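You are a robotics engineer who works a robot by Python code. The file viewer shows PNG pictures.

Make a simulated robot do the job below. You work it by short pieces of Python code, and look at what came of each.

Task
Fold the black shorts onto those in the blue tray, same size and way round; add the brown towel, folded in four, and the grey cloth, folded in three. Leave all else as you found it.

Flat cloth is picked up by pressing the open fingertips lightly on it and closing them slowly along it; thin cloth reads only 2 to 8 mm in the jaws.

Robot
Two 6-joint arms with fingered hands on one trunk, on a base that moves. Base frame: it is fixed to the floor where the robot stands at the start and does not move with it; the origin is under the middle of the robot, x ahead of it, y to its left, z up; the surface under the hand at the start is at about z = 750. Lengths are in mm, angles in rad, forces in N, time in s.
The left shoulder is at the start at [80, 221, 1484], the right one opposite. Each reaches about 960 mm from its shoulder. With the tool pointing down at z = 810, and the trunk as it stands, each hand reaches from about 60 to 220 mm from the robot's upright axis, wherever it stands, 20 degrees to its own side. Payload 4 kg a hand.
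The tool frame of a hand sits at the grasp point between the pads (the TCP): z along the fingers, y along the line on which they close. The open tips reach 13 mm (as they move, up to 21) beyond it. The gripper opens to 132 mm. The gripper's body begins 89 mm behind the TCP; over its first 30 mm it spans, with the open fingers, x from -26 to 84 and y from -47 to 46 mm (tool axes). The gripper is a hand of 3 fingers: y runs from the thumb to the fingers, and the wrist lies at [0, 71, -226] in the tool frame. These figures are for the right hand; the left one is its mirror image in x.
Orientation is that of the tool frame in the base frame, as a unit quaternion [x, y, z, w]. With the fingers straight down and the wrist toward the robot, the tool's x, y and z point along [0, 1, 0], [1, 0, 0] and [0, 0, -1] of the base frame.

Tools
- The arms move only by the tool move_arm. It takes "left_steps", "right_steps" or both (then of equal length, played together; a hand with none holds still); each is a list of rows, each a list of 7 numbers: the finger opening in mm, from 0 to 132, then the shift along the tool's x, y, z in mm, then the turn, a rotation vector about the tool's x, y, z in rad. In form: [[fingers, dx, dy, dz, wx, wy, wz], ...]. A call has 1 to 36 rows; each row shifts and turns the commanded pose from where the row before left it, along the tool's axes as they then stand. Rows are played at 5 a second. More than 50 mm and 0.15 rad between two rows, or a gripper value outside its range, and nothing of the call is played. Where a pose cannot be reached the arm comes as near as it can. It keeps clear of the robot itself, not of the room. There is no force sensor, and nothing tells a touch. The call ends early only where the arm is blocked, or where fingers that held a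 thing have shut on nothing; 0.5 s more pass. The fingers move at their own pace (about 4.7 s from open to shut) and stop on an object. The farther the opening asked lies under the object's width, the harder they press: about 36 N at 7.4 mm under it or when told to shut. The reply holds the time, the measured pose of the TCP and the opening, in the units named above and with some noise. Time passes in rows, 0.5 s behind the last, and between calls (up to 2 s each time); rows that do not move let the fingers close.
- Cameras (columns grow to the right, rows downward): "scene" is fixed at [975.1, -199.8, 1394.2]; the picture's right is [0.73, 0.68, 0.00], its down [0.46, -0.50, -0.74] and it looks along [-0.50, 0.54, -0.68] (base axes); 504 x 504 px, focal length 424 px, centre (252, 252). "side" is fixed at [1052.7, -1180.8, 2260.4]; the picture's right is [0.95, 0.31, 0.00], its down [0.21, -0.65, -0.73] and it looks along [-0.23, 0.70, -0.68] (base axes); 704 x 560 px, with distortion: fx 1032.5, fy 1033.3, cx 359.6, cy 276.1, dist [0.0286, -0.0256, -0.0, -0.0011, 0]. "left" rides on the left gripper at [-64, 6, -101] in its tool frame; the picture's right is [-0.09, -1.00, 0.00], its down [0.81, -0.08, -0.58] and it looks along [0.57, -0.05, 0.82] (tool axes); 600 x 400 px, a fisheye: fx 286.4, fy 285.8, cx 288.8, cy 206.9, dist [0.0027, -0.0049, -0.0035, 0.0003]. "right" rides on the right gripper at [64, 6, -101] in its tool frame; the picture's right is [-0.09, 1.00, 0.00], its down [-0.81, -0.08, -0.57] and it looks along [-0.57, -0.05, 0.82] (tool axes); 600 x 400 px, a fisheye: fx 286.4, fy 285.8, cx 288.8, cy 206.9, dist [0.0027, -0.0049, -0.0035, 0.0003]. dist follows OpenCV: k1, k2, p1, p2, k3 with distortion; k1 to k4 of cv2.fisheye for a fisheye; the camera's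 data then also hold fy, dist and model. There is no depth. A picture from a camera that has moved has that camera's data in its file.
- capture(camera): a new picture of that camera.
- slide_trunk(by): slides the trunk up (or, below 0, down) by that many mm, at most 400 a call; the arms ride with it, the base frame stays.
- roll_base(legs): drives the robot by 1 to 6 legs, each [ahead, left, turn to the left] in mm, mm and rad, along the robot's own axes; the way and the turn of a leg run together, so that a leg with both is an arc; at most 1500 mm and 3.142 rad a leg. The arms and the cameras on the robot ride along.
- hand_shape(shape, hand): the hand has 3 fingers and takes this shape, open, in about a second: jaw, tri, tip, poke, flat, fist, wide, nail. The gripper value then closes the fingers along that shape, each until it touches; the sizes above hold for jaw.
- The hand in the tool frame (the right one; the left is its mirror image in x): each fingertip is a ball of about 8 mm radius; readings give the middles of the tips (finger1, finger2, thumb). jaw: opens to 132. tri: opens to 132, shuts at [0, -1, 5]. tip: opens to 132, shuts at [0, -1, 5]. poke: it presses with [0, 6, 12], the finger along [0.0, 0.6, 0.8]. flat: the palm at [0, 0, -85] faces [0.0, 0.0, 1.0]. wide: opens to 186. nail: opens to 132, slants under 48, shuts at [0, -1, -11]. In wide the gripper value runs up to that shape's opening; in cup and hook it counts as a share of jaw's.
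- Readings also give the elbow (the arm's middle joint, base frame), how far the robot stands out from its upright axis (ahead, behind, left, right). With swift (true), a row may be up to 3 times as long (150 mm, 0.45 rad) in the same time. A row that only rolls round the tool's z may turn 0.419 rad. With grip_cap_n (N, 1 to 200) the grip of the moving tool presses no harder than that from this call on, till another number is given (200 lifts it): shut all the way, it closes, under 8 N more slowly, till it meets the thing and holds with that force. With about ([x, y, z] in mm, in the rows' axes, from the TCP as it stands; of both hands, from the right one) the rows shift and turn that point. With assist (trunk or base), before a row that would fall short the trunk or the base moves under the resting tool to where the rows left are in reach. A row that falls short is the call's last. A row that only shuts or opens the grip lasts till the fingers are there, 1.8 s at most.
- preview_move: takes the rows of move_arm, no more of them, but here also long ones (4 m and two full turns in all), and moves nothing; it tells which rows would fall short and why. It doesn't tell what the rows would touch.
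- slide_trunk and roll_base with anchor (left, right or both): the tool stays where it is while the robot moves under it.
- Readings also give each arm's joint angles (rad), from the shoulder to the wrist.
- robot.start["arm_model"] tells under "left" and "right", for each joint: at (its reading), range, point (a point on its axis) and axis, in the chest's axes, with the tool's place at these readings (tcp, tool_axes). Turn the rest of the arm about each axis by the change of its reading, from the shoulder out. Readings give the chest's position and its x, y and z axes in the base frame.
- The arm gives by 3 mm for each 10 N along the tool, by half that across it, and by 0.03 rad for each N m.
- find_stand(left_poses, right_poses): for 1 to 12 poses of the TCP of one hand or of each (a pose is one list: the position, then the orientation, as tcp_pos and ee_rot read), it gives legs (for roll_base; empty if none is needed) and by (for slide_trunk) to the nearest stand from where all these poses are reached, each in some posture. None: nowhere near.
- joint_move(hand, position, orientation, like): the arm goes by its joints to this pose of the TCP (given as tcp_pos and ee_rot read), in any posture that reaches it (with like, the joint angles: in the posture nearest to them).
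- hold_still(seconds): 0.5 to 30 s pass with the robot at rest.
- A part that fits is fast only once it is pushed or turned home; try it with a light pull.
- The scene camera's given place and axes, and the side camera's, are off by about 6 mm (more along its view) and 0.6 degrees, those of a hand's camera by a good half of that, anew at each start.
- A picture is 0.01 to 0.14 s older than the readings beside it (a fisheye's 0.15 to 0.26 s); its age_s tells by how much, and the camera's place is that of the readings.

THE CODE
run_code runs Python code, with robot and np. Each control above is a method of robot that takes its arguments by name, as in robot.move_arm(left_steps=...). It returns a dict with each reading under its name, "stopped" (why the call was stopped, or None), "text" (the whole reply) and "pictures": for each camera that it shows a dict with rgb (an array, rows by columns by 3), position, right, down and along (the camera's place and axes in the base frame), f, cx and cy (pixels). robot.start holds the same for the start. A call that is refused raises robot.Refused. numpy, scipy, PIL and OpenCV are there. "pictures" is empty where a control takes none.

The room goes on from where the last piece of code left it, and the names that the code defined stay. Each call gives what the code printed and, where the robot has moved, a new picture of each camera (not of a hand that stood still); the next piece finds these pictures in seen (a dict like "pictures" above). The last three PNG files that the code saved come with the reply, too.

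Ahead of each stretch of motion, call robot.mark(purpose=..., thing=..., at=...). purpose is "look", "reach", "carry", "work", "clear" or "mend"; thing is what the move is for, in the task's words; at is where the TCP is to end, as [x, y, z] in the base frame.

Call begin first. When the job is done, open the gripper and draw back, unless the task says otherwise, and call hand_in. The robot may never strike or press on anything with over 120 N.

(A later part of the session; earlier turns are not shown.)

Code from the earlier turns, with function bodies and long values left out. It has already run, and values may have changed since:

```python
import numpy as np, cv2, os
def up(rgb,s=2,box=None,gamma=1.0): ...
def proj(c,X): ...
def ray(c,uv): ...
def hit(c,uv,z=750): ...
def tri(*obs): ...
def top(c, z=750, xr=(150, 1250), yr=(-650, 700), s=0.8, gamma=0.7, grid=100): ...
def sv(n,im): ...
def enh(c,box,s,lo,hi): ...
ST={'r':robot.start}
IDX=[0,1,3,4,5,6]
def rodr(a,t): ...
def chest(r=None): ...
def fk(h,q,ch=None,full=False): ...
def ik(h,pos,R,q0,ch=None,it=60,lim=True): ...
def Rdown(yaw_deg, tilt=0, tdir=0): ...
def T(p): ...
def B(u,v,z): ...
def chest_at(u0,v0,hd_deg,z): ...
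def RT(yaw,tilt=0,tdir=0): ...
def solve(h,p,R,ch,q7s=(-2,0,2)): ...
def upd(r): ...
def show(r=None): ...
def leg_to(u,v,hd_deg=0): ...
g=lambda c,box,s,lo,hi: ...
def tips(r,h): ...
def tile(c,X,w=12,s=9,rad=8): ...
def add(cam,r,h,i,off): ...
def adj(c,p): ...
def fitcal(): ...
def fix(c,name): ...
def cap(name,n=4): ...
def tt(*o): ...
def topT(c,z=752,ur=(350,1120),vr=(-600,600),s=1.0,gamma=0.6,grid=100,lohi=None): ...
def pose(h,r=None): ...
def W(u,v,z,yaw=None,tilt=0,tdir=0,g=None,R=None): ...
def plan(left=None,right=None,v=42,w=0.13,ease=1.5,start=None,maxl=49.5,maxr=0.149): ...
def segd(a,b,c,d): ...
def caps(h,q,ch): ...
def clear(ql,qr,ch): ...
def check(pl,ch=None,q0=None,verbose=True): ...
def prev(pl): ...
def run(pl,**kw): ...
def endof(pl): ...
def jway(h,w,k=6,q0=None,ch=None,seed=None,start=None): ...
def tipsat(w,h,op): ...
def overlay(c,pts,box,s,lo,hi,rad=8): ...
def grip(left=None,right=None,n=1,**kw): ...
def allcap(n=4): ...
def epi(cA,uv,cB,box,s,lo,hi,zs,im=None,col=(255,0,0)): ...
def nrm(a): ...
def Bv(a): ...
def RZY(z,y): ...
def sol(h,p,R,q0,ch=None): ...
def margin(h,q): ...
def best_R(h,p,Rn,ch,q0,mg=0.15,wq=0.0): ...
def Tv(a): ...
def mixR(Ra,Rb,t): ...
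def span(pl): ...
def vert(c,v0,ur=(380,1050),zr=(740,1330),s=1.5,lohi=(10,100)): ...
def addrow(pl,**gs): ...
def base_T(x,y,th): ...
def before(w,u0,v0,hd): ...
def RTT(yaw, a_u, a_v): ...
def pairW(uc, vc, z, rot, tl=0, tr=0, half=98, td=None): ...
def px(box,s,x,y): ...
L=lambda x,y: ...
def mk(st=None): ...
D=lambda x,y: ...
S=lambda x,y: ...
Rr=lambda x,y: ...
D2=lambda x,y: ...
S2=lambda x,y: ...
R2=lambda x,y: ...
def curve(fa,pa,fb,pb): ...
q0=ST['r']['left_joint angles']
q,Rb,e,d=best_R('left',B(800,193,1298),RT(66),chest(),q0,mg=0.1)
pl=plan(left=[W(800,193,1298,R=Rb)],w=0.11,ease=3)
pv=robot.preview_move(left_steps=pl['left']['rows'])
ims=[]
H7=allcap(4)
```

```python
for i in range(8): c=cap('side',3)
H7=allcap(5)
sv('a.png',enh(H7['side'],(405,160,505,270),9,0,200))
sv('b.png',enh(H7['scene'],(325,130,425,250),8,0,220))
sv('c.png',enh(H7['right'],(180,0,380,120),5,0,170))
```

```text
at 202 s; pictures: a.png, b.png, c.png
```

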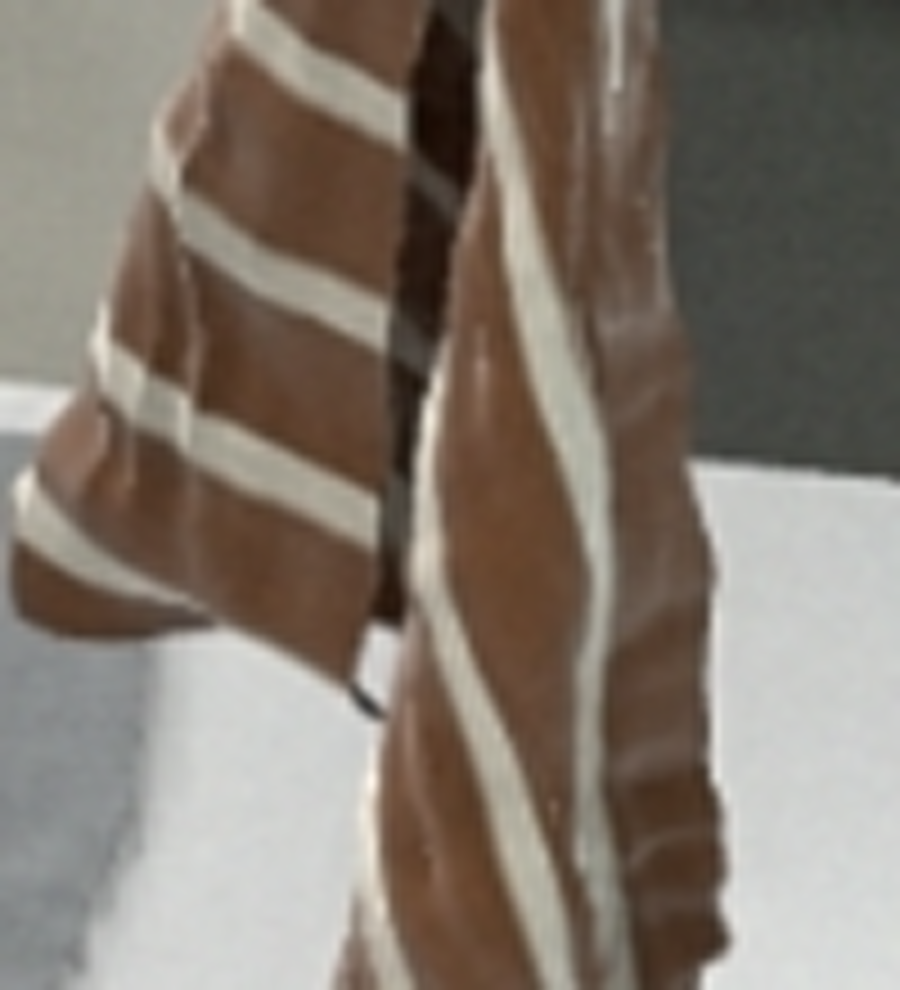

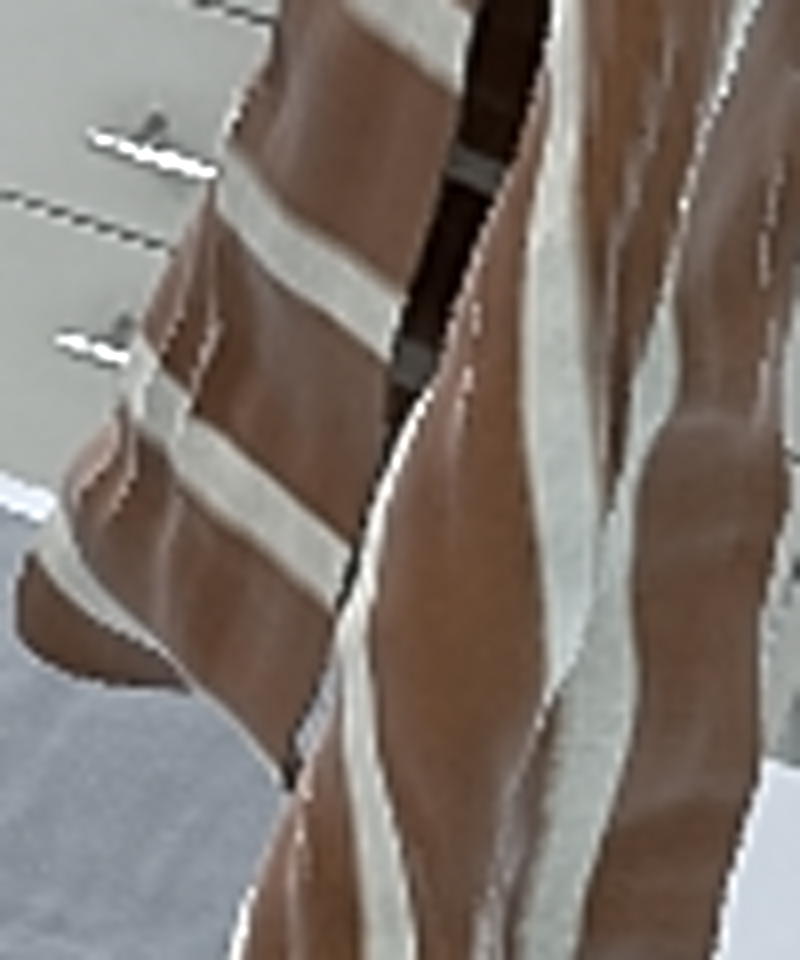

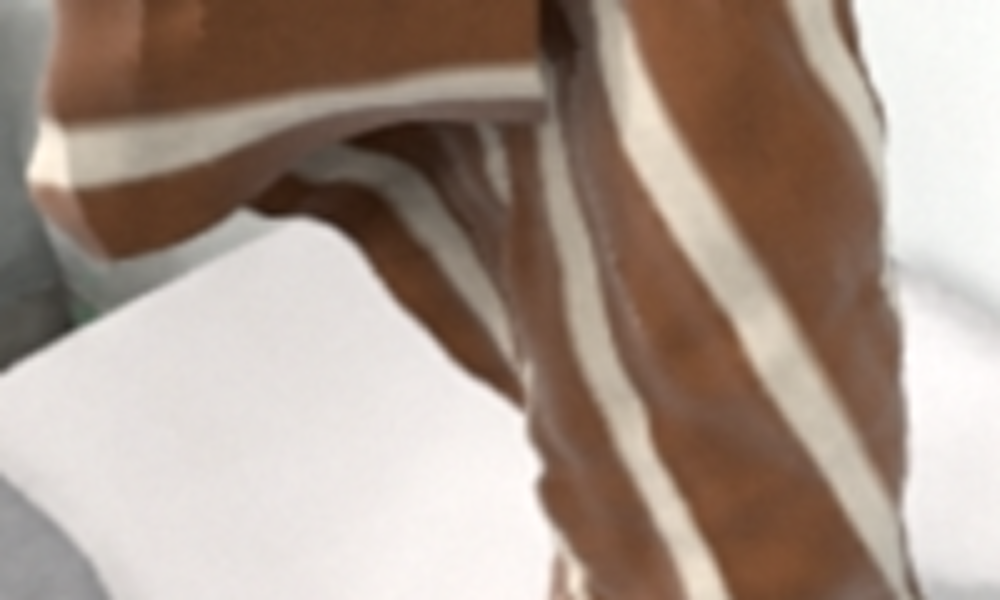

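```python
D=lambda x,y:(H7['side'],px((405,160),9,x,y)); S=lambda x,y:(H7['scene'],px((325,130),8,x,y)); Rr=lambda x,y:(H7['right'],px((180,0),5,x,y))
print('s4',tt(D(407,122),S(466,52)))
print('s5',tt(D(390,330),S(398,330)))
print('s6',tt(D(377,525),S(342,580)))
print('s7top',tt(D(352,680),S(285,775),Rr(543,62)))
print('corner',tt(D(385,718),Rr(545,122)))
print('cone s7',tt(D(18,510),S(48,530),Rr(45,150)))
print('cone s6',tt(D(105,360),S(138,375)))
print('flap s6'); curve(S,[(300,548),(250,505),(200,460)],D,[(377,525),(300,487),(240,462),(180,425),(105,360)])
print('body stripe A'); curve(D,[(428,440),(425,560),(450,640),(490,760),(540,900)],S,[(425,400),(375,510),(352,630),(362,750),(385,880),(390,955)])
print('body stripe A (right)'); curve(Rr,[(605,20),(640,130),(700,230),(780,350),(870,500)],D,[(430,400),(425,560),(450,640),(490,760),(540,900),(570,985),(640,1200)])
print('body stripe B (right)'); curve(Rr,[(555,140),(580,270),(610,380)],D,[(372,760),(370,850),(385,940),(400,990),(450,1150),(500,1300)])
print('left cam', T(H7['left']['position']))
sv('a.png',enh(H7['left'],(140,90,360,240),4.5,0,220))
```

```text
s4 (array([ 783.8,  172.6, 1142.5]), array([0., 0.]))
s5 (array([ 783.8,  168.5, 1093.6]), array([0.3, 0.3]))
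s6 (array([ 784. ,  168. , 1042.9]), array([0., 0.]))
s7top (array([ 782.6,  163.1, 1000.4]), array([3.6, 0.6, 4.1]))
corner (array([789. , 173.4, 981.2]), array([4.3, 4.3]))
cone s7 (array([704.7, 218.8, 994. ]), array([1.1, 1.3, 0.9]))
cone s6 (array([ 720.6,  217.6, 1037.1]), array([0.9, 0.9]))
flap s6
(300, 548) [ 786.2  135.  1070. ] [0.08 0.08] 0
(250, 505) [ 782.4  117.7 1086.8] [0. 0.] 24
(200, 460) [ 748.9  181.9 1047.1] [0. 0.] 178
body stripe A
(428, 440) [ 794.2  150.  1081.2] [0.07 0.07] 35
(425, 560) [ 796.   140.2 1058.1] [0.01 0.01] 110
(450, 640) [ 802.8  132.4 1044.4] [0.05 0.05] 161
(490, 760) [ 812.8  134.2 1012.5] [0.06 0.06] 236
(540, 900) [ 828.    87.5 1027.2] [7.17 7.17] 299
body stripe A (right)
(605, 20) [805.9 169.4 997.3] [0.09 0.09] 125
(640, 130) [815.4 172.1 966.4] [0.08 0.08] 167
(700, 230) [827.4 167.  937.2] [0.01 0.01] 220
(780, 350) [843.2 155.8 900.6] [0.07 0.07] 277
(870, 500) [849.  132.9 878.7] [12.78 12.78] 299
body stripe B (right)
(555, 140) [787.  163.6 977.4] [0.02 0.02] 14
(580, 270) [790.4 163.8 943.4] [0.01 0.01] 95
(610, 380) [799.1 167.4 906.1] [0.1 0.1] 193
left cam [ 808.8  231.6 1411.5]
at 202 s; pictures: a.png
```

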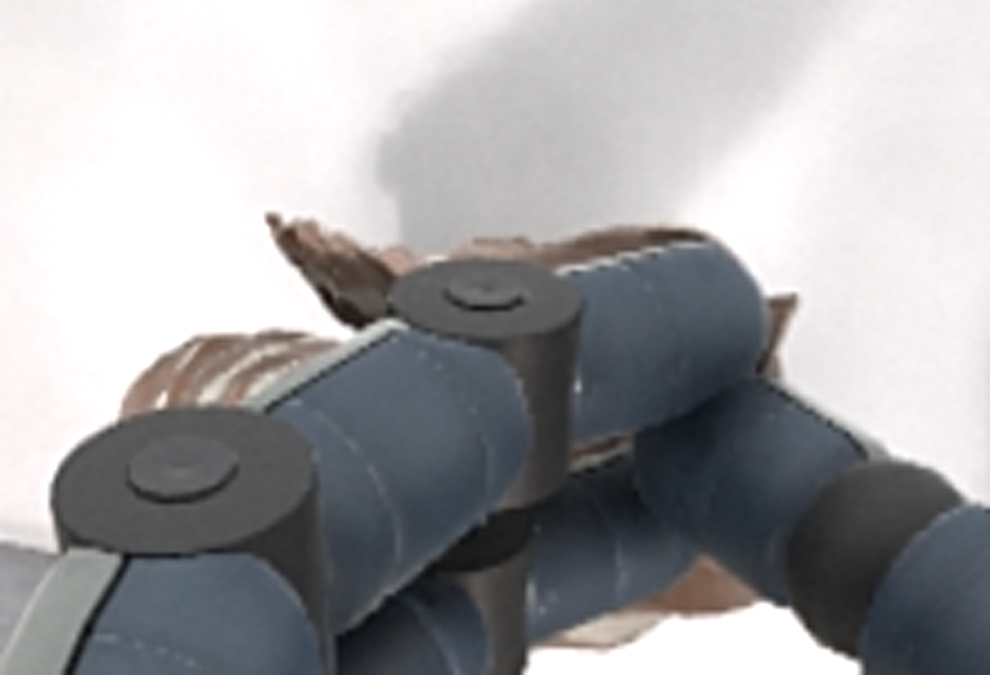

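```python
def toolpt(c,uv,x,h='right',r=None):
    p,R=pose(h,r); o=R.T@(c['position']-p); d=R.T@ray(c,np.array(uv,float)); return (o+d*(x-o[0])/d[0]).round(1)
c=H7['right']
print('op60 finger distal',toolpt(c,(417,161),22),'knuckle',toolpt(c,(471,208),24),'thumb distal',toolpt(c,(183,214),10),'knuckle',toolpt(c,(120,259),12))
print(robot.start.keys()); print(robot.start['right_grip_width'])
sv('a.png',np.vstack([robot.start['pictures']['right']['rgb'],H7['right']['rgb']]))
q0=ST['r']['right_joint angles']
for hd in [80,95,110,125]:
  for tl in [50,70,85]:
    w=W(740,160,1010,hd-90,tl,hd); q=sol('right',w[0],w[1],q0); print(hd,tl,None if q is None else q[IDX].round(2))
```

```text
op60 finger distal [ 22.   45.6 -19.3] knuckle [ 24.   48.8 -49.9] thumb distal [ 10.  -36.4 -22.7] knuckle [ 12.  -50.6 -47.2]
dict_keys(['stopped', 'text', 'clock', 'left_tcp_pos', 'left_ee_rot', 'left_grip_width', 'left_shape', 'left_fingertips', 'left_joint angles', 'left_elbow', 'right_tcp_pos', 'right_ee_rot', 'right_grip_width', 'right_shape', 'right_fingertips', 'right_joint angles', 'right_elbow', 'trunk travel left (down, up)', 'robot x, y, heading', 'stands out', 'chest position', 'chest axes', 'pictures', 'arm_model'])
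131.8
80 50 [-0.47  0.25  1.21  1.04 -1.68  0.32]
80 70 [-0.4   0.25  1.01  1.27 -1.63 -0.11]
80 85 [-0.38  0.36  0.65  1.43 -1.66 -0.51]
95 50 [-0.46  0.42  0.98  0.95 -1.87  0.1 ]
95 70 [-0.39  0.49  0.64  1.13 -1.83 -0.33]
95 85 None
110 50 [-0.47  0.63  0.61  0.79 -1.96 -0.19]
110 70 None
110 85 None
125 50 None
125 70 None
125 85 None
at 202 s; pictures: a.png
```

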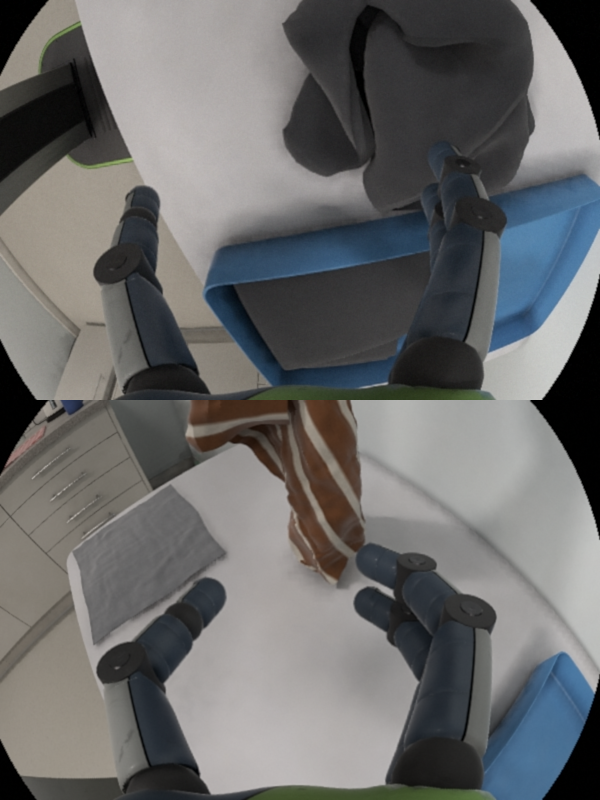

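```python
def WF(u,v,z,hd,tl,op):
    R=RT(hd-90,tl,hd); return (B(u,v,z)-R@np.array([0,op/2+8.5,5]),R,op)
pl=plan(right=[WF(765,85,1022,88,62,76),WF(779,138,1010,98,62,76),WF(802,149,1008,100,62,76)],v=[35,20,10])
check(pl)
pv=robot.preview_move(right_steps=pl['right']['rows']); print(pv['text'][:200])
for p,R in zip(pl['right']['P'],pl['right']['R']): print(T(p+R@[0,46.5,5]),T(p+R@[0,-46.5,5]))
```

```text
right rows 11 bad [] 
   qmin [-0.36 -0.34  0.61  0.98 -1.94 -0.28] qmax [-0.12  0.56  1.73  1.2  -1.53  0.16] maxstep 0.16 elbow z 1203
arm-arm clearance 166 at 11
every row is in reach
right fingertips at the last pose, as now bent (base frame): [[764.0, 259.0, 1018.0], [768.0, 248.0, 997.0], [693.0, 229.0, 1008.0]]
[ 700.7  -24.2 1007.9] [ 624.8   29.5 1008. ]
[ 707.3  -16.4 1010.5] [ 629.1   34.1 1010.5]
[ 725.3    7.3 1016.3] [ 641.4   47.4 1016.3]
[ 740.8   31.2 1019.7] [ 652.5   60.3 1019.8]
[ 753.5   55.1 1021.5] [ 662.2   72.9 1021.5]
[ 763.2   79.2 1022. ] [ 670.4   85.3 1022. ]
[ 770.   103.  1019.6] [ 677.   101.3 1019.6]
[ 775.2  126.4 1013. ] [ 682.6  118.2 1013. ]
[ 780.6  139.9 1009.7] [ 688.6  126.6 1009.7]
[ 788.6  146.  1008.6] [ 696.7  131.5 1008.6]
[ 798.5  149.  1008. ] [ 706.8  133.3 1008. ]
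[ 802.  149. 1008.] [ 710.4  132.9 1008. ]
at 202 s; pictures: scene, side
```

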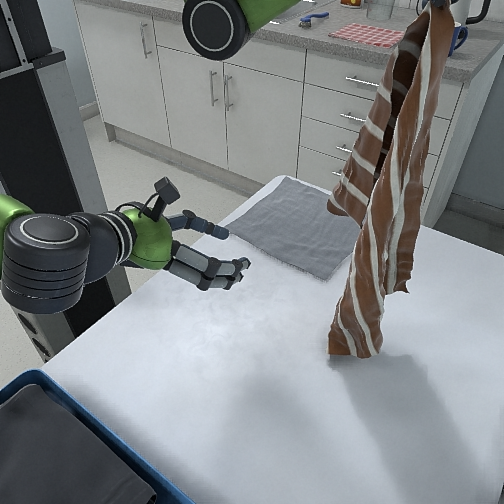

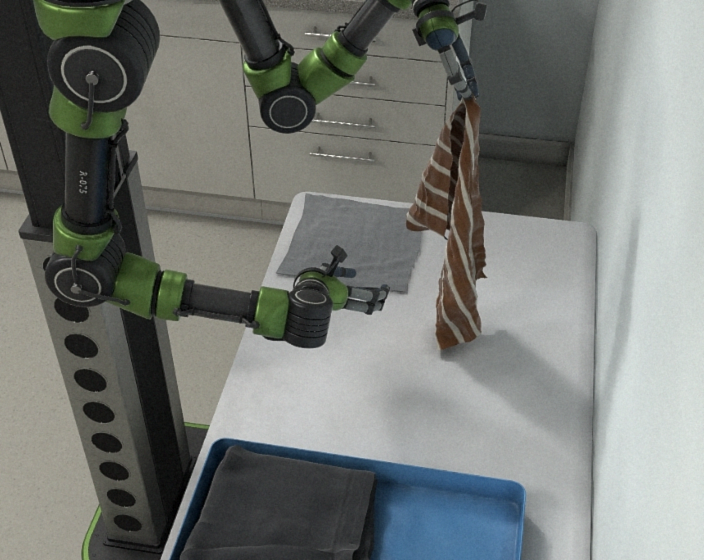

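```python
for hd,tl in [(100,62),(100,55),(96,55),(96,48),(102,48)]:
    o=[]
    for F,op in [((802,149,1008),76),((805,195,1006),76),((780,185,996),0)]:
        w=WF(*F,hd,tl,op); q=sol('right',w[0],w[1],q0); o.append(None if q is None else q[IDX].round(2).tolist())
    print(hd,tl,o)
print(ST['r']['trunk travel left (down, up)'])
```

```text
100 62 [[-0.36, 0.56, 0.61, 0.98, -1.91, -0.28], None, None]
100 55 [[-0.39, 0.52, 0.77, 0.93, -1.93, -0.12], [-0.46, 0.64, 0.54, 0.94, -1.81, -0.17], None]
96 55 [[-0.39, 0.46, 0.86, 0.97, -1.9, -0.05], [-0.47, 0.56, 0.68, 0.99, -1.79, -0.07], [-0.45, 0.65, 0.48, 0.96, -1.75, -0.17]]
96 48 [[-0.42, 0.45, 0.95, 0.91, -1.92, 0.08], [-0.5, 0.55, 0.77, 0.92, -1.82, 0.07], [-0.47, 0.61, 0.63, 0.89, -1.78, -0.01]]
102 48 [[-0.42, 0.52, 0.83, 0.84, -1.97, -0.03], [-0.49, 0.64, 0.61, 0.85, -1.85, -0.06], [-0.48, 0.8, 0.28, 0.82, -1.74, -0.2]]
[-832.0, 8.0]
at 202 s; pictures: none, as the robot has not moved
```

```python
pl=plan(right=[WF(765,85,1025,86,56,76),WF(779,138,1010,96,54,76),WF(802,149,1008,97,54,76)],v=[35,20,10])
check(pl)
robot.mark(purpose='reach',thing='brown towel',at=pl['right']['P'][-1].tolist())
r=run(pl)
H8=allcap(3)
sv('a.png',enh(H8['side'],(395,150,525,290),7,0,200))
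sv('b.png',enh(H8['right'],(120,0,520,300),2.6,0,170))
```

```text
right rows 11 bad [] 
   qmin [-0.4  -0.34  0.86  0.95 -1.93 -0.05] qmax [-0.12  0.47  1.73  1.2  -1.53  0.21] maxstep 0.13 elbow z 1203
arm-arm clearance 151 at 11
t 204.4 stopped None base [283.9, 28.8, 0.138] chest z 1579.8
  left uvz [ 800.4  194.  1297.9] grip 0.0 y [ 0.02  0.96 -0.27] z [ 0.48 -0.24 -0.84] q [ 0.32  0.19  0.    2.31  1.19 -1.91  1.91]
  right uvz [ 755.7  140.  1011. ] grip 75.8 y [0.99 0.12 0.  ] z [-0.1   0.8  -0.59] q [-0.39  0.44  0.    0.9   0.96 -1.92 -0.04]
  err right [-0.7  0.7  0.1] 0.004 tips [[11.9, 45.3, 4.8], [-12.4, 44.9, 5.9], [0.3, -47.3, 4.2]]
at 205 s; pictures: scene, right, side, a.png, b.png
```

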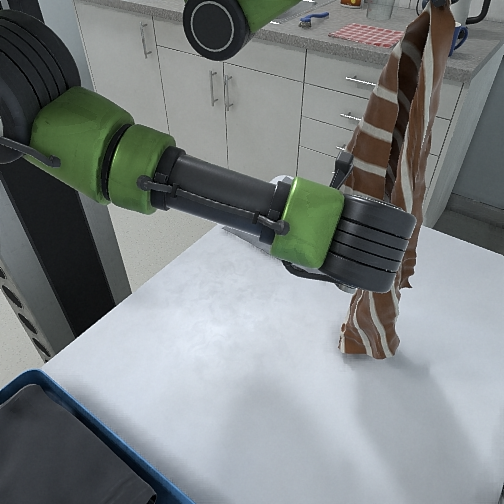

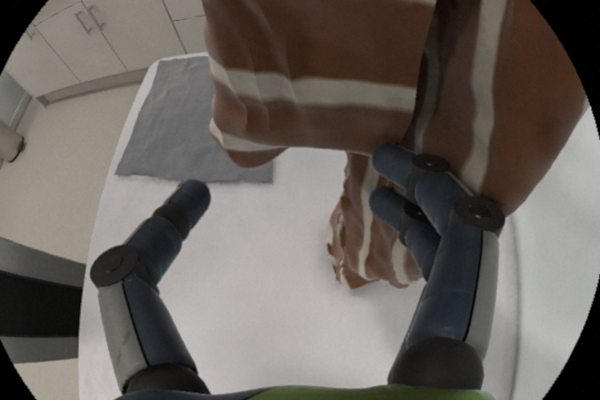

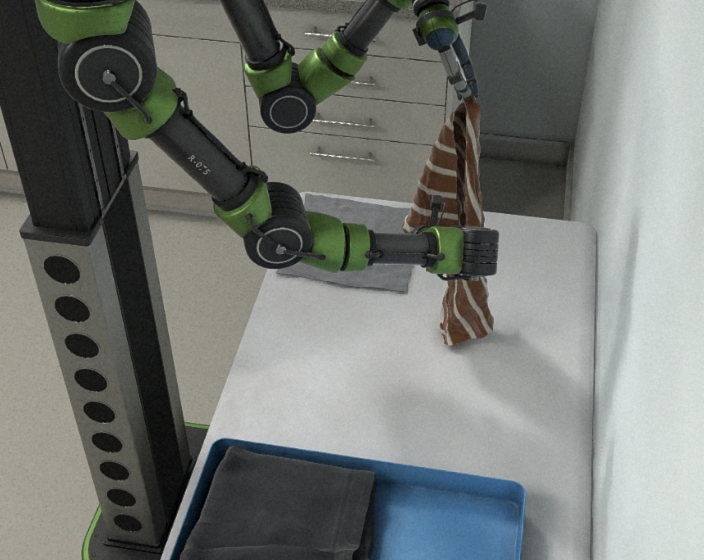

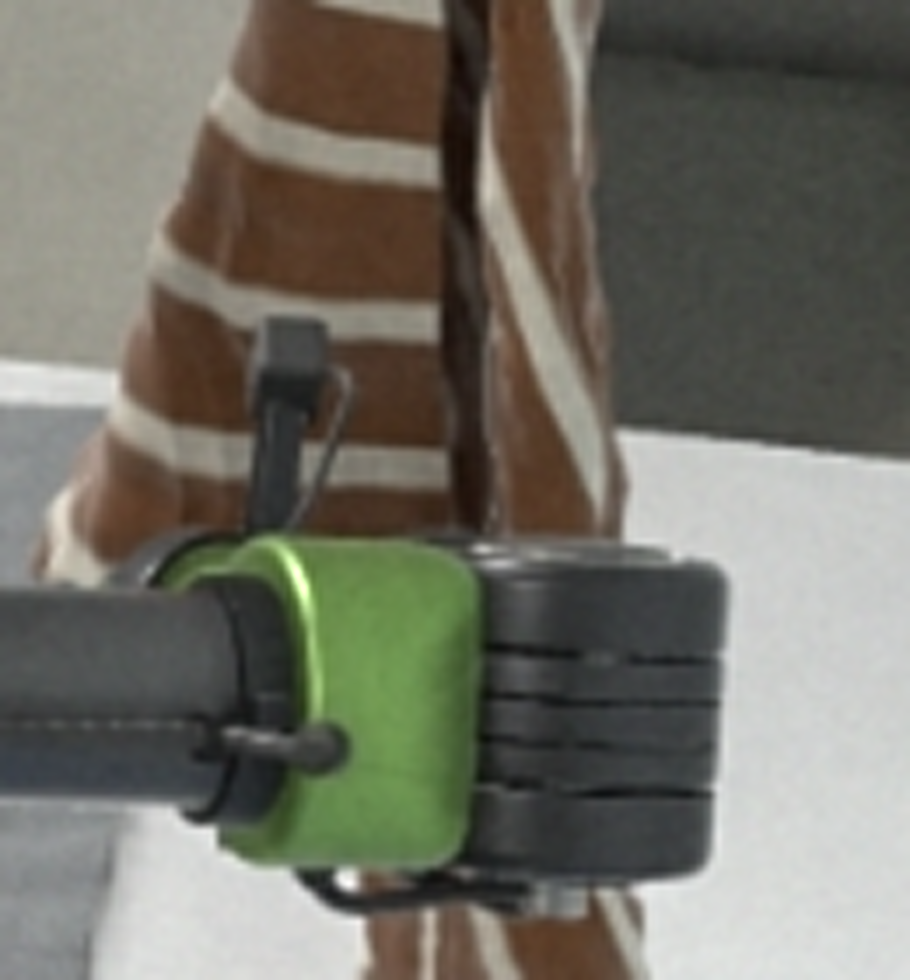

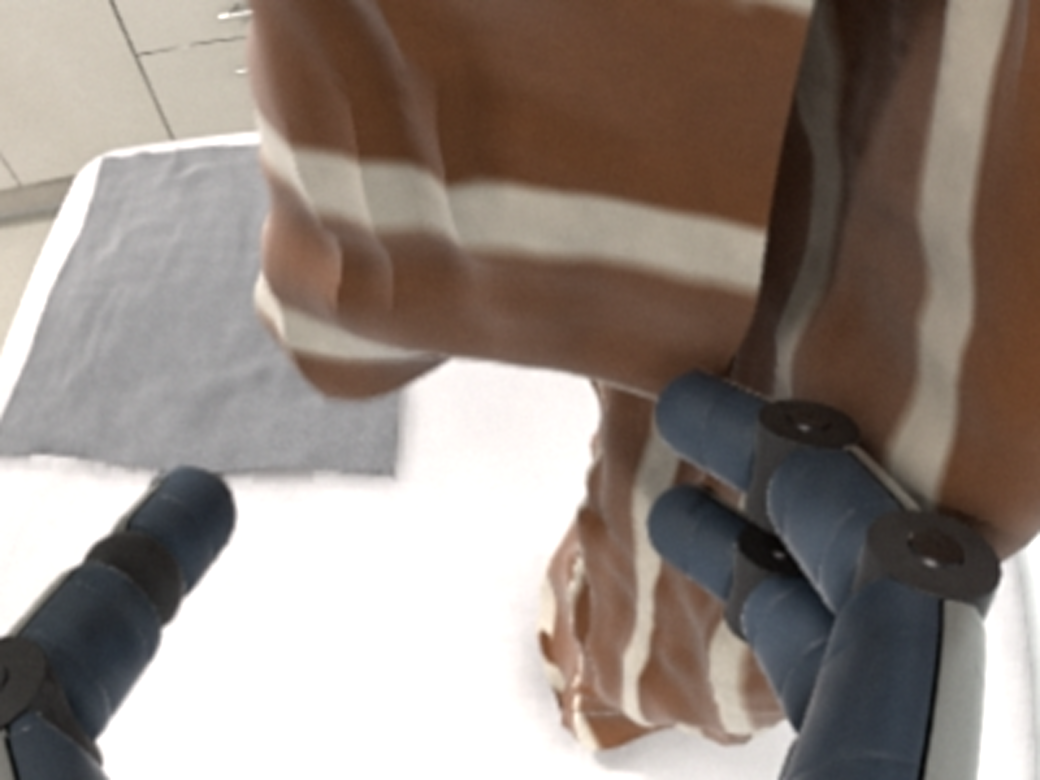

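```python
for i in range(6): c=cap('side',3)
H8=allcap(4)
sv('a.png',enh(H8['side'],(395,130,525,270),7,0,200))
sv('b.png',enh(H8['right'],(120,0,520,300),2.6,0,150))
sv('c.png',enh(H8['scene'],(320,20,470,240),4.5,0,220))
```

```text
at 206 s; pictures: a.png, b.png, c.png
```

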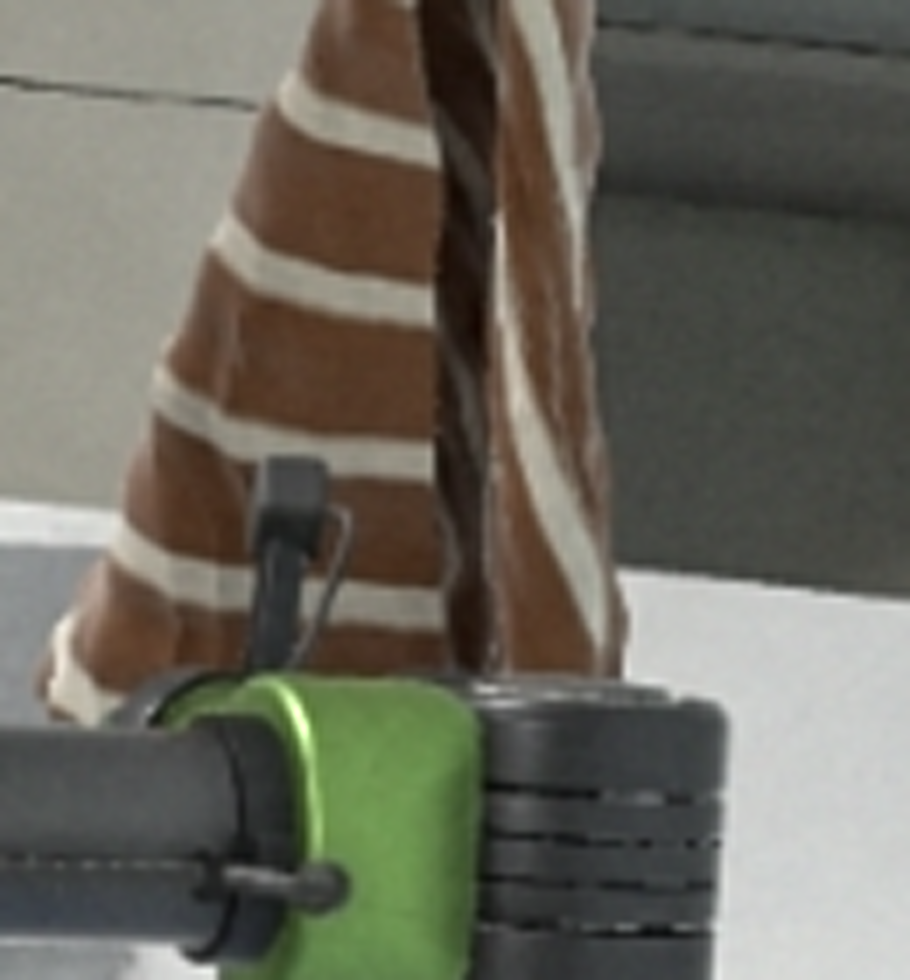

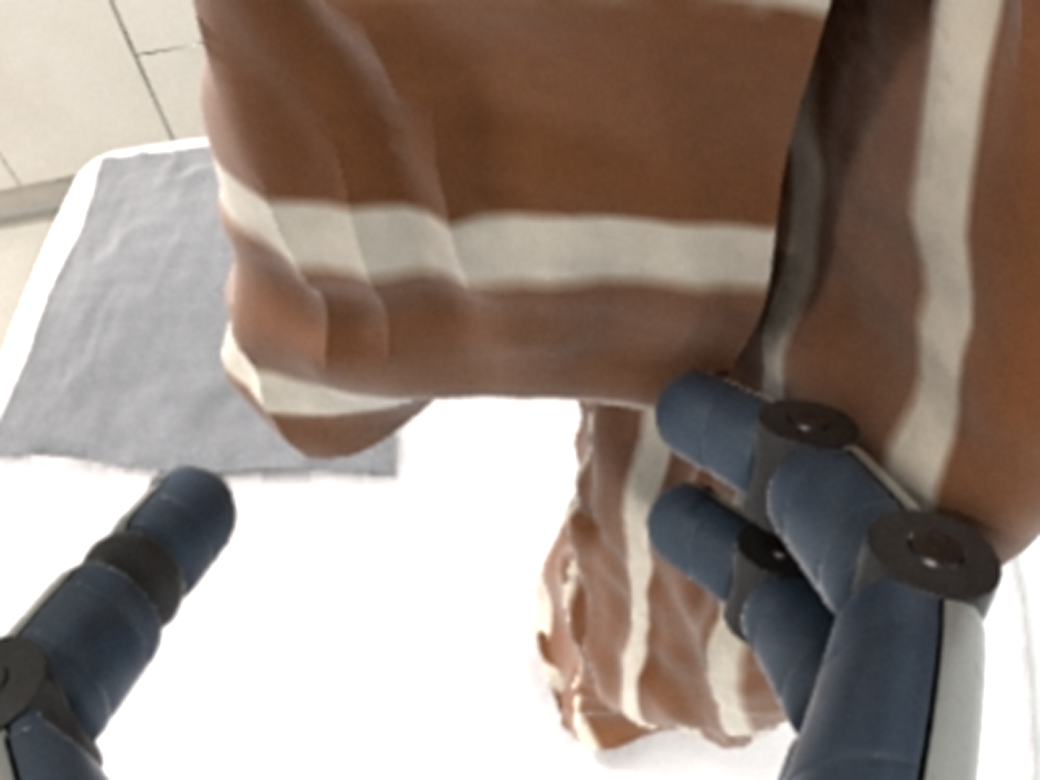

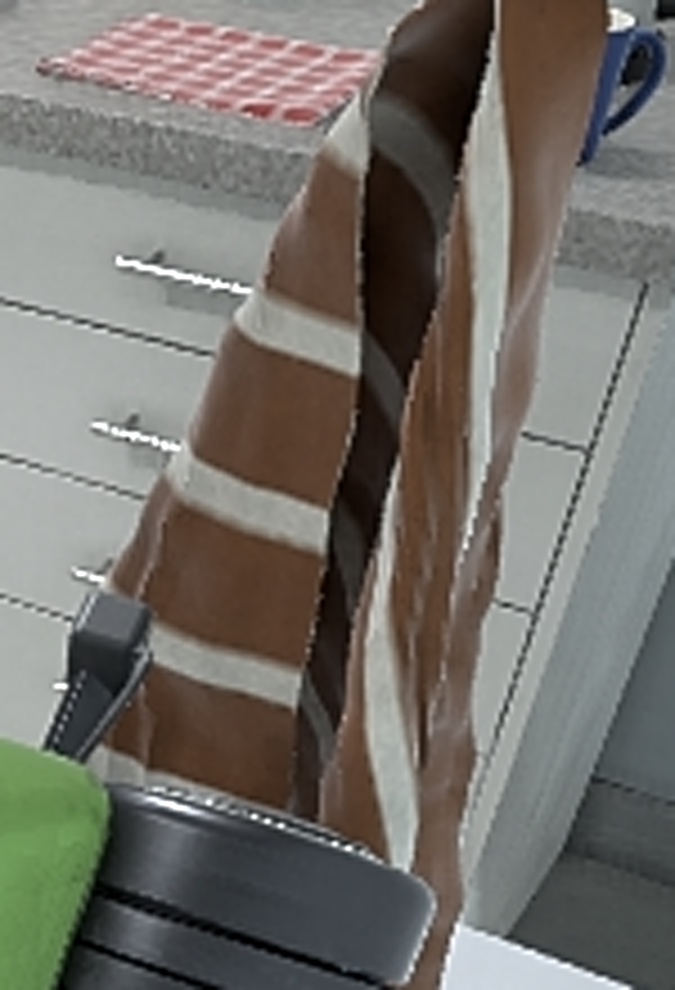

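```python
D=lambda x,y:(H8['side'],px((395,130),7,x,y)); S=lambda x,y:(H8['scene'],px((320,20),4.5,x,y)); Rr=lambda x,y:(H8['right'],px((120,0),2.6,x,y))
print('s4',tt(D(437,308),S(328,533)))
print('s5',tt(D(435,458),S(298,690)), tt(D(435,478),S(297,708),Rr(826,14)))
print('s6',tt(D(445,612),Rr(773,258)))
print('cone s6',tt(D(115,545),Rr(220,185)))
print('cone s7',tt(D(55,665),Rr(224,345)))
print('flap s6'); curve(Rr,[(650,252),(550,248),(460,250),(360,240)],D,[(445,612),(330,603),(240,590),(175,578),(115,545)])
print('bodyA'); curve(Rr,[(965,20),(948,150),(945,300),(925,440)],D,[(500,250),(515,380),(550,480),(585,560),(603,660),(615,760)])
p,R=pose('right')
for t in ST['r']['right_fingertips']: print(T(p+R@np.array(t)))
for uv in [(748,345),(735,370)]:
    print([T(hit(H8['right'],px((120,0),2.6,*uv),z)) for z in (1020,1010,1000)])
for uv in [(640,408),(500,397),(430,400)]:
    print([T(hit(H8['right'],px((120,0),2.6,*uv),z)) for z in (1000,990)])
```

```text
s4 (array([ 796.8,  171.3, 1144.2]), array([0.1, 0.1]))
s5 (array([ 798.8,  173.2, 1094. ]), array([0.6, 0.6])) (array([ 799.9,  172.6, 1085.9]), array([2. , 1.7, 3.7]))
s6 (array([ 804.5,  167.7, 1046. ]), array([1.9, 1.9]))
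cone s6 (array([ 714.9,  192.5, 1035.5]), array([2.2, 2.2]))
cone s7 (array([703.1, 183.2, 998.1]), array([4., 4.]))
flap s6
(650, 252) [ 781.8  150.5 1061.4] [0.02 0.02] 61
(550, 248) [ 771.   149.4 1062.3] [0.06 0.06] 92
(460, 250) [ 762.   146.4 1065.1] [0.03 0.03] 121
(360, 240) [ 750.9  150.2 1062.5] [0.01 0.01] 157
bodyA
(965, 20) [ 828.9  188.1 1079. ] [0.05 0.05] 121
(948, 150) [ 839.5  191.7 1051.6] [0.05 0.05] 179
(945, 300) [ 847.7  179.5 1026.1] [0.05 0.05] 243
(925, 440) [ 852.3  163.4 1005. ] [2.63 2.63] 299
[ 799.3  156.4 1018. ]
[800.6 143.1 997.6]
[ 708.3  137.7 1008.6]
[array([ 807.3,  168.1, 1020. ]), array([ 811.2,  175. , 1010. ]), array([ 815.1,  182. , 1000. ])]
[array([ 804.3,  162.8, 1020. ]), array([ 807.9,  169.2, 1010. ]), array([ 811.5,  175.7, 1000. ])]
[array([ 791.5,  165.6, 1000. ]), array([793.5, 171.2, 990. ])]
[array([ 765.1,  166.6, 1000. ]), array([764.9, 172.3, 990. ])]
[array([ 752. ,  165.5, 1000. ]), array([750.7, 171.1, 990. ])]
at 206 s; pictures: none, as the robot has not moved
```

```python
pl=plan(right=[WF(806,149,1008,62,56,76)],w=0.09)
check(pl)
r=run(pl)
for i in range(4): c=cap('side',3)
H9=allcap(3)
sv('a.png',enh(H9['side'],(395,130,525,270),7,0,200))
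sv('b.png',enh(H9['right'],(120,0,520,300),2.6,0,150))
sv('c.png',enh(H9['scene'],(300,60,470,280),4.5,0,220))
```

```text
right rows 9 bad [] 
   qmin [-0.5   0.14  0.87  0.95 -1.91 -0.04] qmax [-0.39  0.46  1.32  1.14 -1.35  0.39] maxstep 0.09 elbow z 1214
arm-arm clearance 148 at 9
t 208.1 stopped None base [283.9, 28.8, 0.138] chest z 1579.8
  left uvz [ 800.3  193.7 1298. ] grip 0.0 y [ 0.02  0.96 -0.27] z [ 0.47 -0.24 -0.85] q [ 0.32  0.19  0.    2.31  1.19 -1.91  1.9 ]
  right uvz [ 763.   166.8 1010.6] grip 75.8 y [ 0.88 -0.47 -0.01] z [ 0.38  0.73 -0.56] q [-0.5   0.13  0.    1.33  1.14 -1.35  0.39]
  err right [ 0.  -0.4 -0.2] 0.008 tips [[11.9, 45.3, 4.8], [-12.4, 44.9, 5.9], [0.3, -47.3, 4.2]]
at 209 s; pictures: scene, right, side, a.png, b.png, c.png
```

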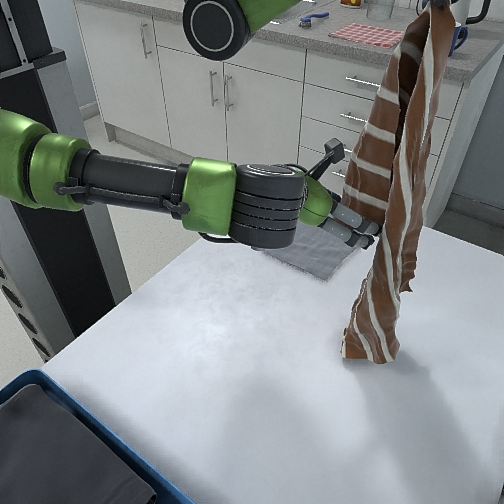

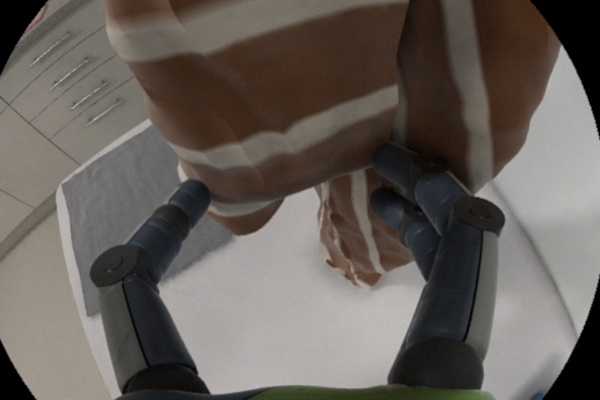

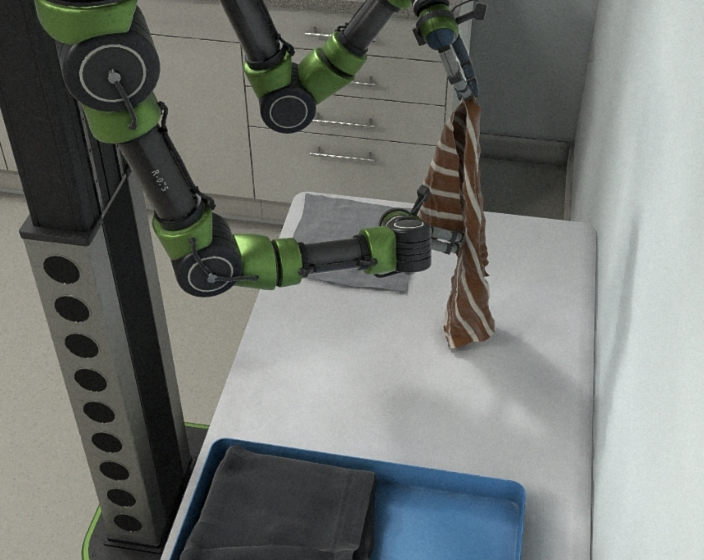

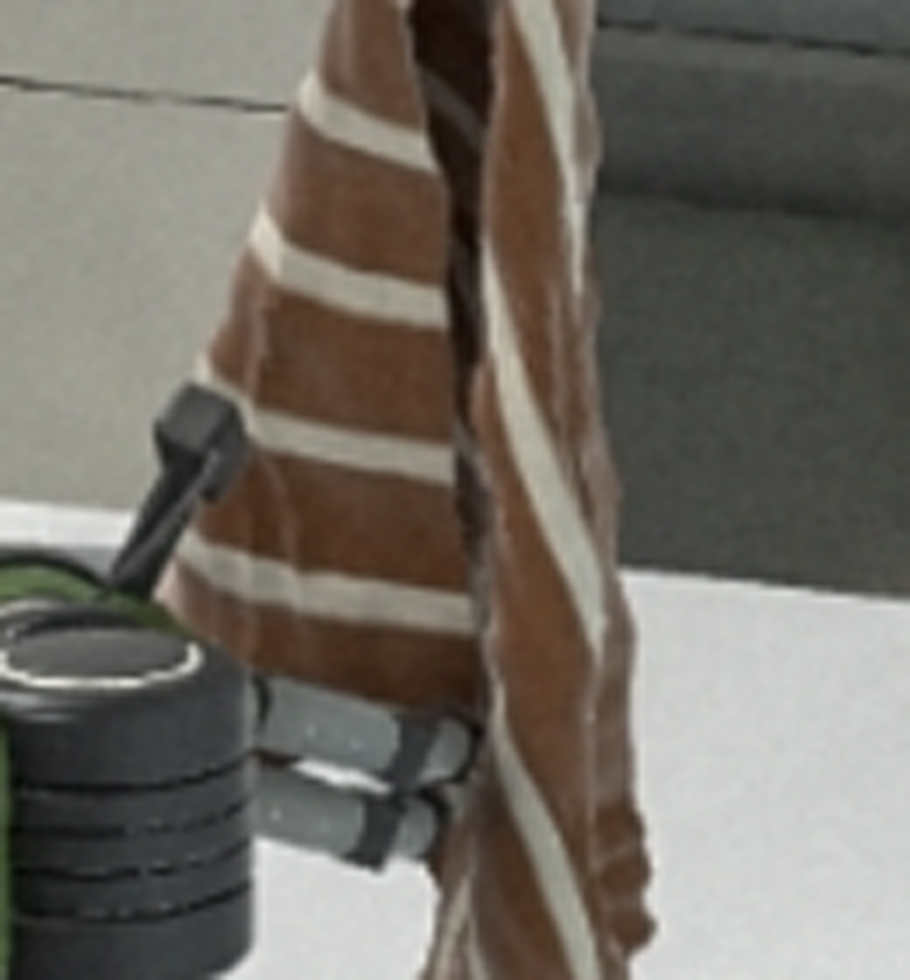

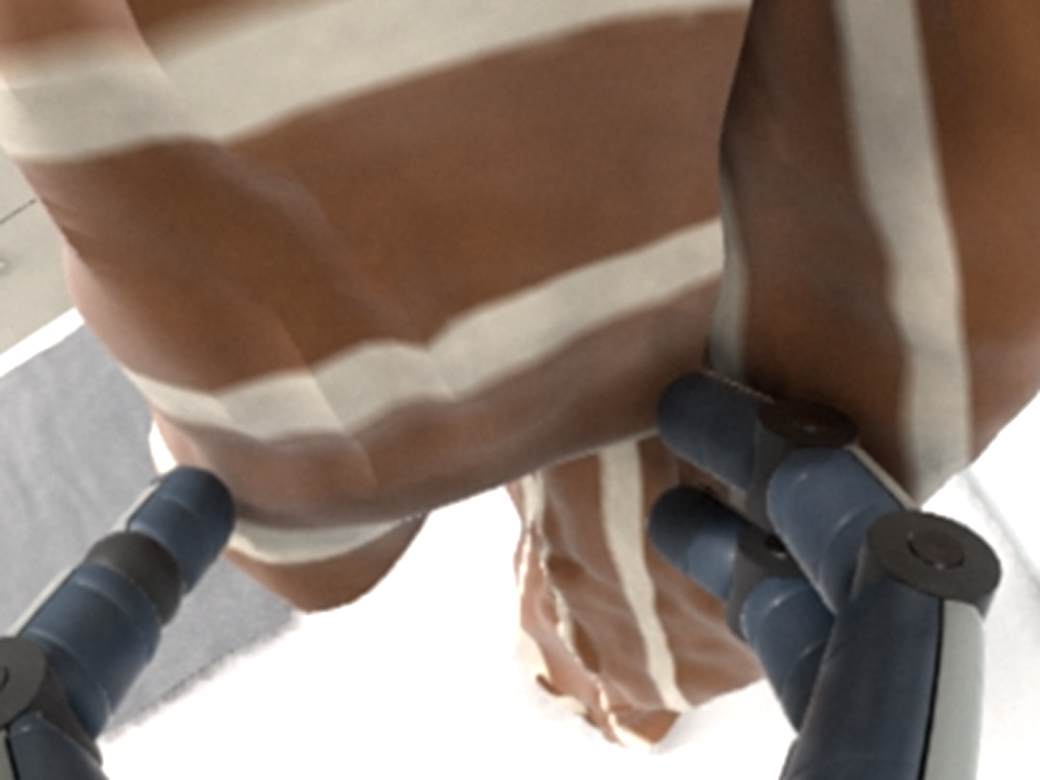

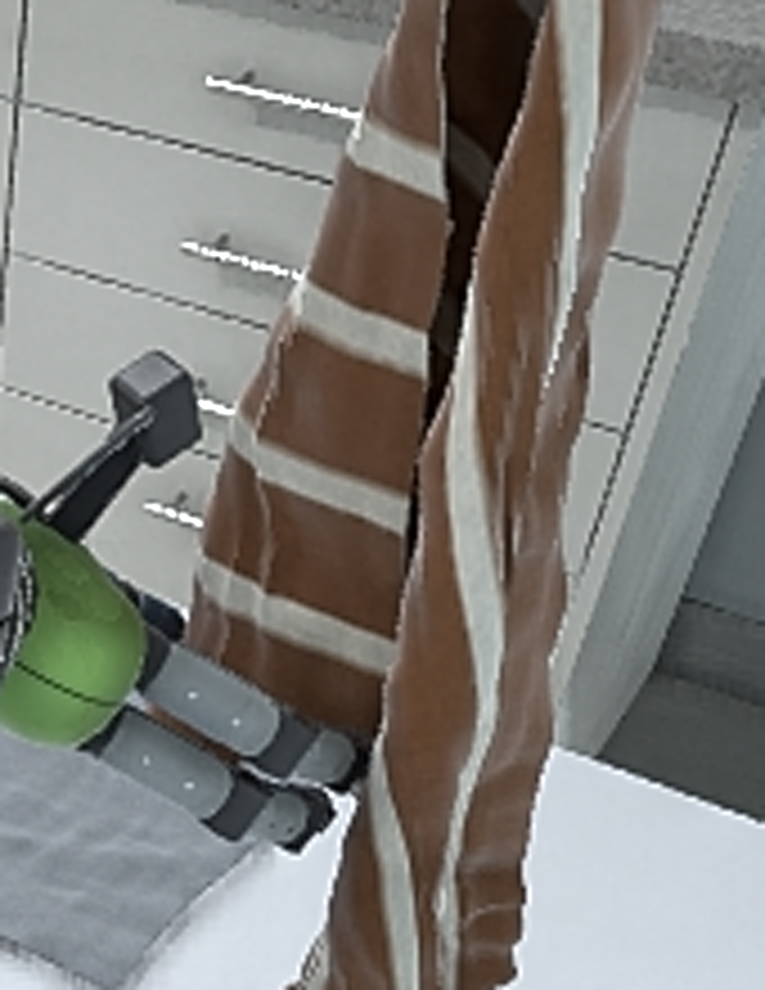

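```python
def WH(u,v,z,hd,tl,op): return W(u,v,z,hd-90,tl,hd,g=op)
pl=plan(left=[W(799,185,1285,70,28,-20),W(793,140,1235,84,20,-25),W(778,45,1165,100,10,-30),W(762,-45,1113,108,5,-40),W(755,-90,1108,110,4,-40)],
        right=[WH(735,100,1020,62,56,50),WH(705,0,1005,63,55,50),WH(680,-120,965,65,53,50),WH(668,-220,920,68,51,50),WH(664,-262,900,70,50,50)],v=[28,36,36,36,30],ease=2.5)
check(pl); prev(pl)
```

```text
left rows 17 bad [(3, 12, np.float64(0.06)), (4, 30, np.float64(0.14)), (5, 35, np.float64(0.16)), (6, 21, np.float64(0.1)), (7, 5, np.float64(0.02))] 
   qmin [-0.56  0.09  1.87  0.43 -2.01  1.7 ] qmax [ 0.32  0.27  2.29  1.19 -1.38  2.52] maxstep 0.1 elbow z 1210
right rows 17 bad [(12, 14, np.float64(0.06)), (13, 24, np.float64(0.1)), (14, 30, np.float64(0.13)), (15, 31, np.float64(0.13)), (16, 29, np.float64(0.13)), (17, 29, np.float64(0.12))] 
   qmin [-0.49 -0.16  1.09  0.49 -2.01 -0.55] qmax [ 0.61  0.14  1.62  1.14 -1.35  0.4 ] maxstep 0.11 elbow z 1203
arm-arm clearance 147 at 0
left hand would fall short: row 3, 4, 5 (row 3: joint 5 at its end (1 is at the shoulder); short by 1.0 mm and 0.07 rad; the last pose is in reach with the trunk moved by -100.0 mm; with assist the robot looks for a place from which the rows are in reach)
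right hand would fall short: row 12, 13, 14, 15, 16 (row 12: joint 5 at its end (1 is at the shoulder); short by 29.0 mm and 0.017 rad; the last pose is in reach with the trunk moved by -800.0 mm; with assist the robot looks for a place from which the rows are in reach)
left fingertips at the last pose, as now bent (base frame): [[770.0, 17.0, 1104.0], [748.0, 9.0, 1102.0], [761.0, 8.0, 1107.0]]
right fingertips at the last pose, as now ben
at 209 s; pictures: scene, side
```

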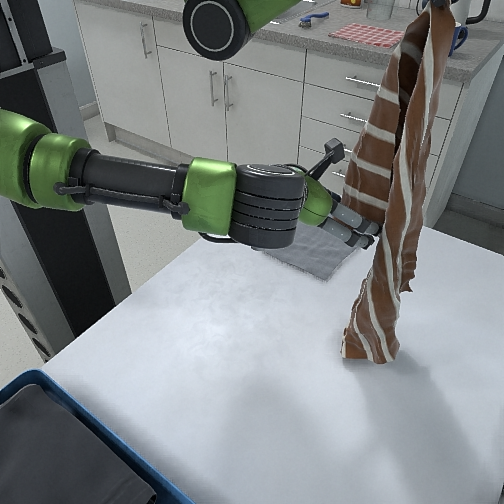

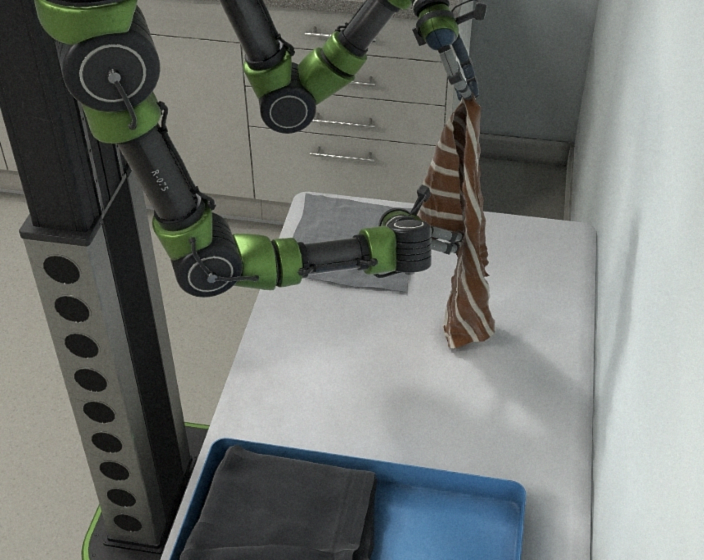

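```python
qr=ST['r']['right_joint angles']; ql=ST['r']['left_joint angles']
for P in [(610,-90,805),(640,-80,805),(560,-200,900),(590,-210,900)]:
    print(P)
    for hd in [45,65,85,100]:
        o=[]
        for tl in [45,60]:
            w=WH(*P,hd,tl,50); q=sol('right',w[0],w[1],qr); o.append(None if q is None else q[IDX].round(2).tolist())
        print('  ',hd,o)
for P in [(780,165,1260),(730,90,1200),(670,0,1140),(620,-75,1108)]:
    for yw in [40,60,80,100]:
        q,Rb,e,d=best_R('left',B(*P),RT(yw),chest(),ql,mg=0.1); print(P,yw,q[IDX].round(2),round(d),'x',T(Rb[:,0]*100))
```

```text
(610, -90, 805)
   45 [[0.1, -0.26, 1.15, 1.01, -1.35, -0.1], [0.27, -0.17, 0.87, 1.12, -1.43, -0.54]]
   65 [[0.13, -0.11, 1.02, 0.79, -1.59, -0.26], [0.27, 0.03, 0.66, 0.86, -1.61, -0.66]]
   85 [[0.07, 0.06, 0.83, 0.59, -1.73, -0.45], None]
   100 [[0.0, 0.21, 0.63, 0.44, -1.75, -0.61], None]
(640, -80, 805)
   45 [[0.04, -0.19, 1.1, 1.04, -1.32, -0.06], [0.18, -0.1, 0.81, 1.19, -1.38, -0.51]]
   65 [[0.08, -0.03, 0.94, 0.82, -1.56, -0.24], [0.2, 0.13, 0.52, 0.92, -1.55, -0.67]]
   85 [[0.03, 0.16, 0.7, 0.62, -1.68, -0.45], None]
   100 [[-0.02, 0.4, 0.31, 0.45, -1.63, -0.65], None]
(560, -200, 900)
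   45 [[0.77, -0.42, 1.61, 0.64, -1.97, -0.28], None]
   65 [None, None]
   85 [None, None]
   100 [None, None]
(590, -210, 900)
   45 [[0.7, -0.35, 1.56, 0.69, -1.95, -0.21], None]
   65 [None, None]
   85 [None, None]
   100 [None, None]
(780, 165, 1260) 40 [ 0.13 -0.03  2.45  0.82 -1.91  1.3 ] 52 x [-66.8  32.9 -66.7]
(780, 165, 1260) 60 [ 0.2   0.07  2.36  1.01 -1.91  1.72] 41 x [-85.9   2.8 -51. ]
(780, 165, 1260) 80 [ 0.19  0.14  2.31  1.01 -1.91  2.01] 28 x [-93.4 -15.3 -32.4]
(780, 165, 1260) 100 [ 0.15  0.19  2.29  0.9  -1.91  2.26] 17 x [-92.7 -33.5 -17. ]
(730, 90, 1200) 40 [-0.11 -0.11  2.4   0.73 -1.91  1.39] 40 x [-73.4  43.6 -52.1]
(730, 90, 1200) 60 [-0.07 -0.04  2.34  0.84 -1.91  1.74] 28 x [-90.7  19.7 -37.3]
(730, 90, 1200) 80 [-0.08  0.03  2.29  0.84 -1.91  2.03] 16 x [-98.    0.1 -19.7]
(730, 90, 1200) 100 [-0.12  0.09  2.26  0.73 -1.91  2.29] 4 x [-97.6 -21.4  -4.9]
(670, 0, 1140) 40 [-0.4  -0.1   2.25  0.74 -1.91  1.57] 23 x [-76.4  56.6 -31.1]
(670, 0, 1140) 60 [-0.39 -0.03  2.19  0.78 -1.91  1.86] 11 x [-91.   38.9 -14.3]
(670, 0, 1140) 80 [-0.41  0.01  2.15  0.72 -1.88  2.13] 0 x [-98.5  17.4  -0. ]
(670, 0, 1140) 100 [-0.44 -0.04  2.21  0.56 -1.7   2.39] 0 x [-98.5 -17.4  -0. ]
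(620, -75, 1108) 40 [-0.64 -0.01  2.07  0.76 -1.91  1.72] 10 x [-72.   68.  -13.6]
(620, -75, 1108) 60 [-0.65  0.02  2.04  0.73 -1.86  1.99] 0 x [-86.6  50.    0. ]
(620, -75, 1108) 80 [-0.67 -0.04  2.1   0.61 -1.67  2.25] 0 x [-98.5  17.4  -0. ]
(620, -75, 1108) 100 [-0.72 -0.09  2.16  0.42 -1.5   2.56] 0 x [-98.5 -17.4  -0. ]
at 209 s; pictures: none, as the robot has not moved
```

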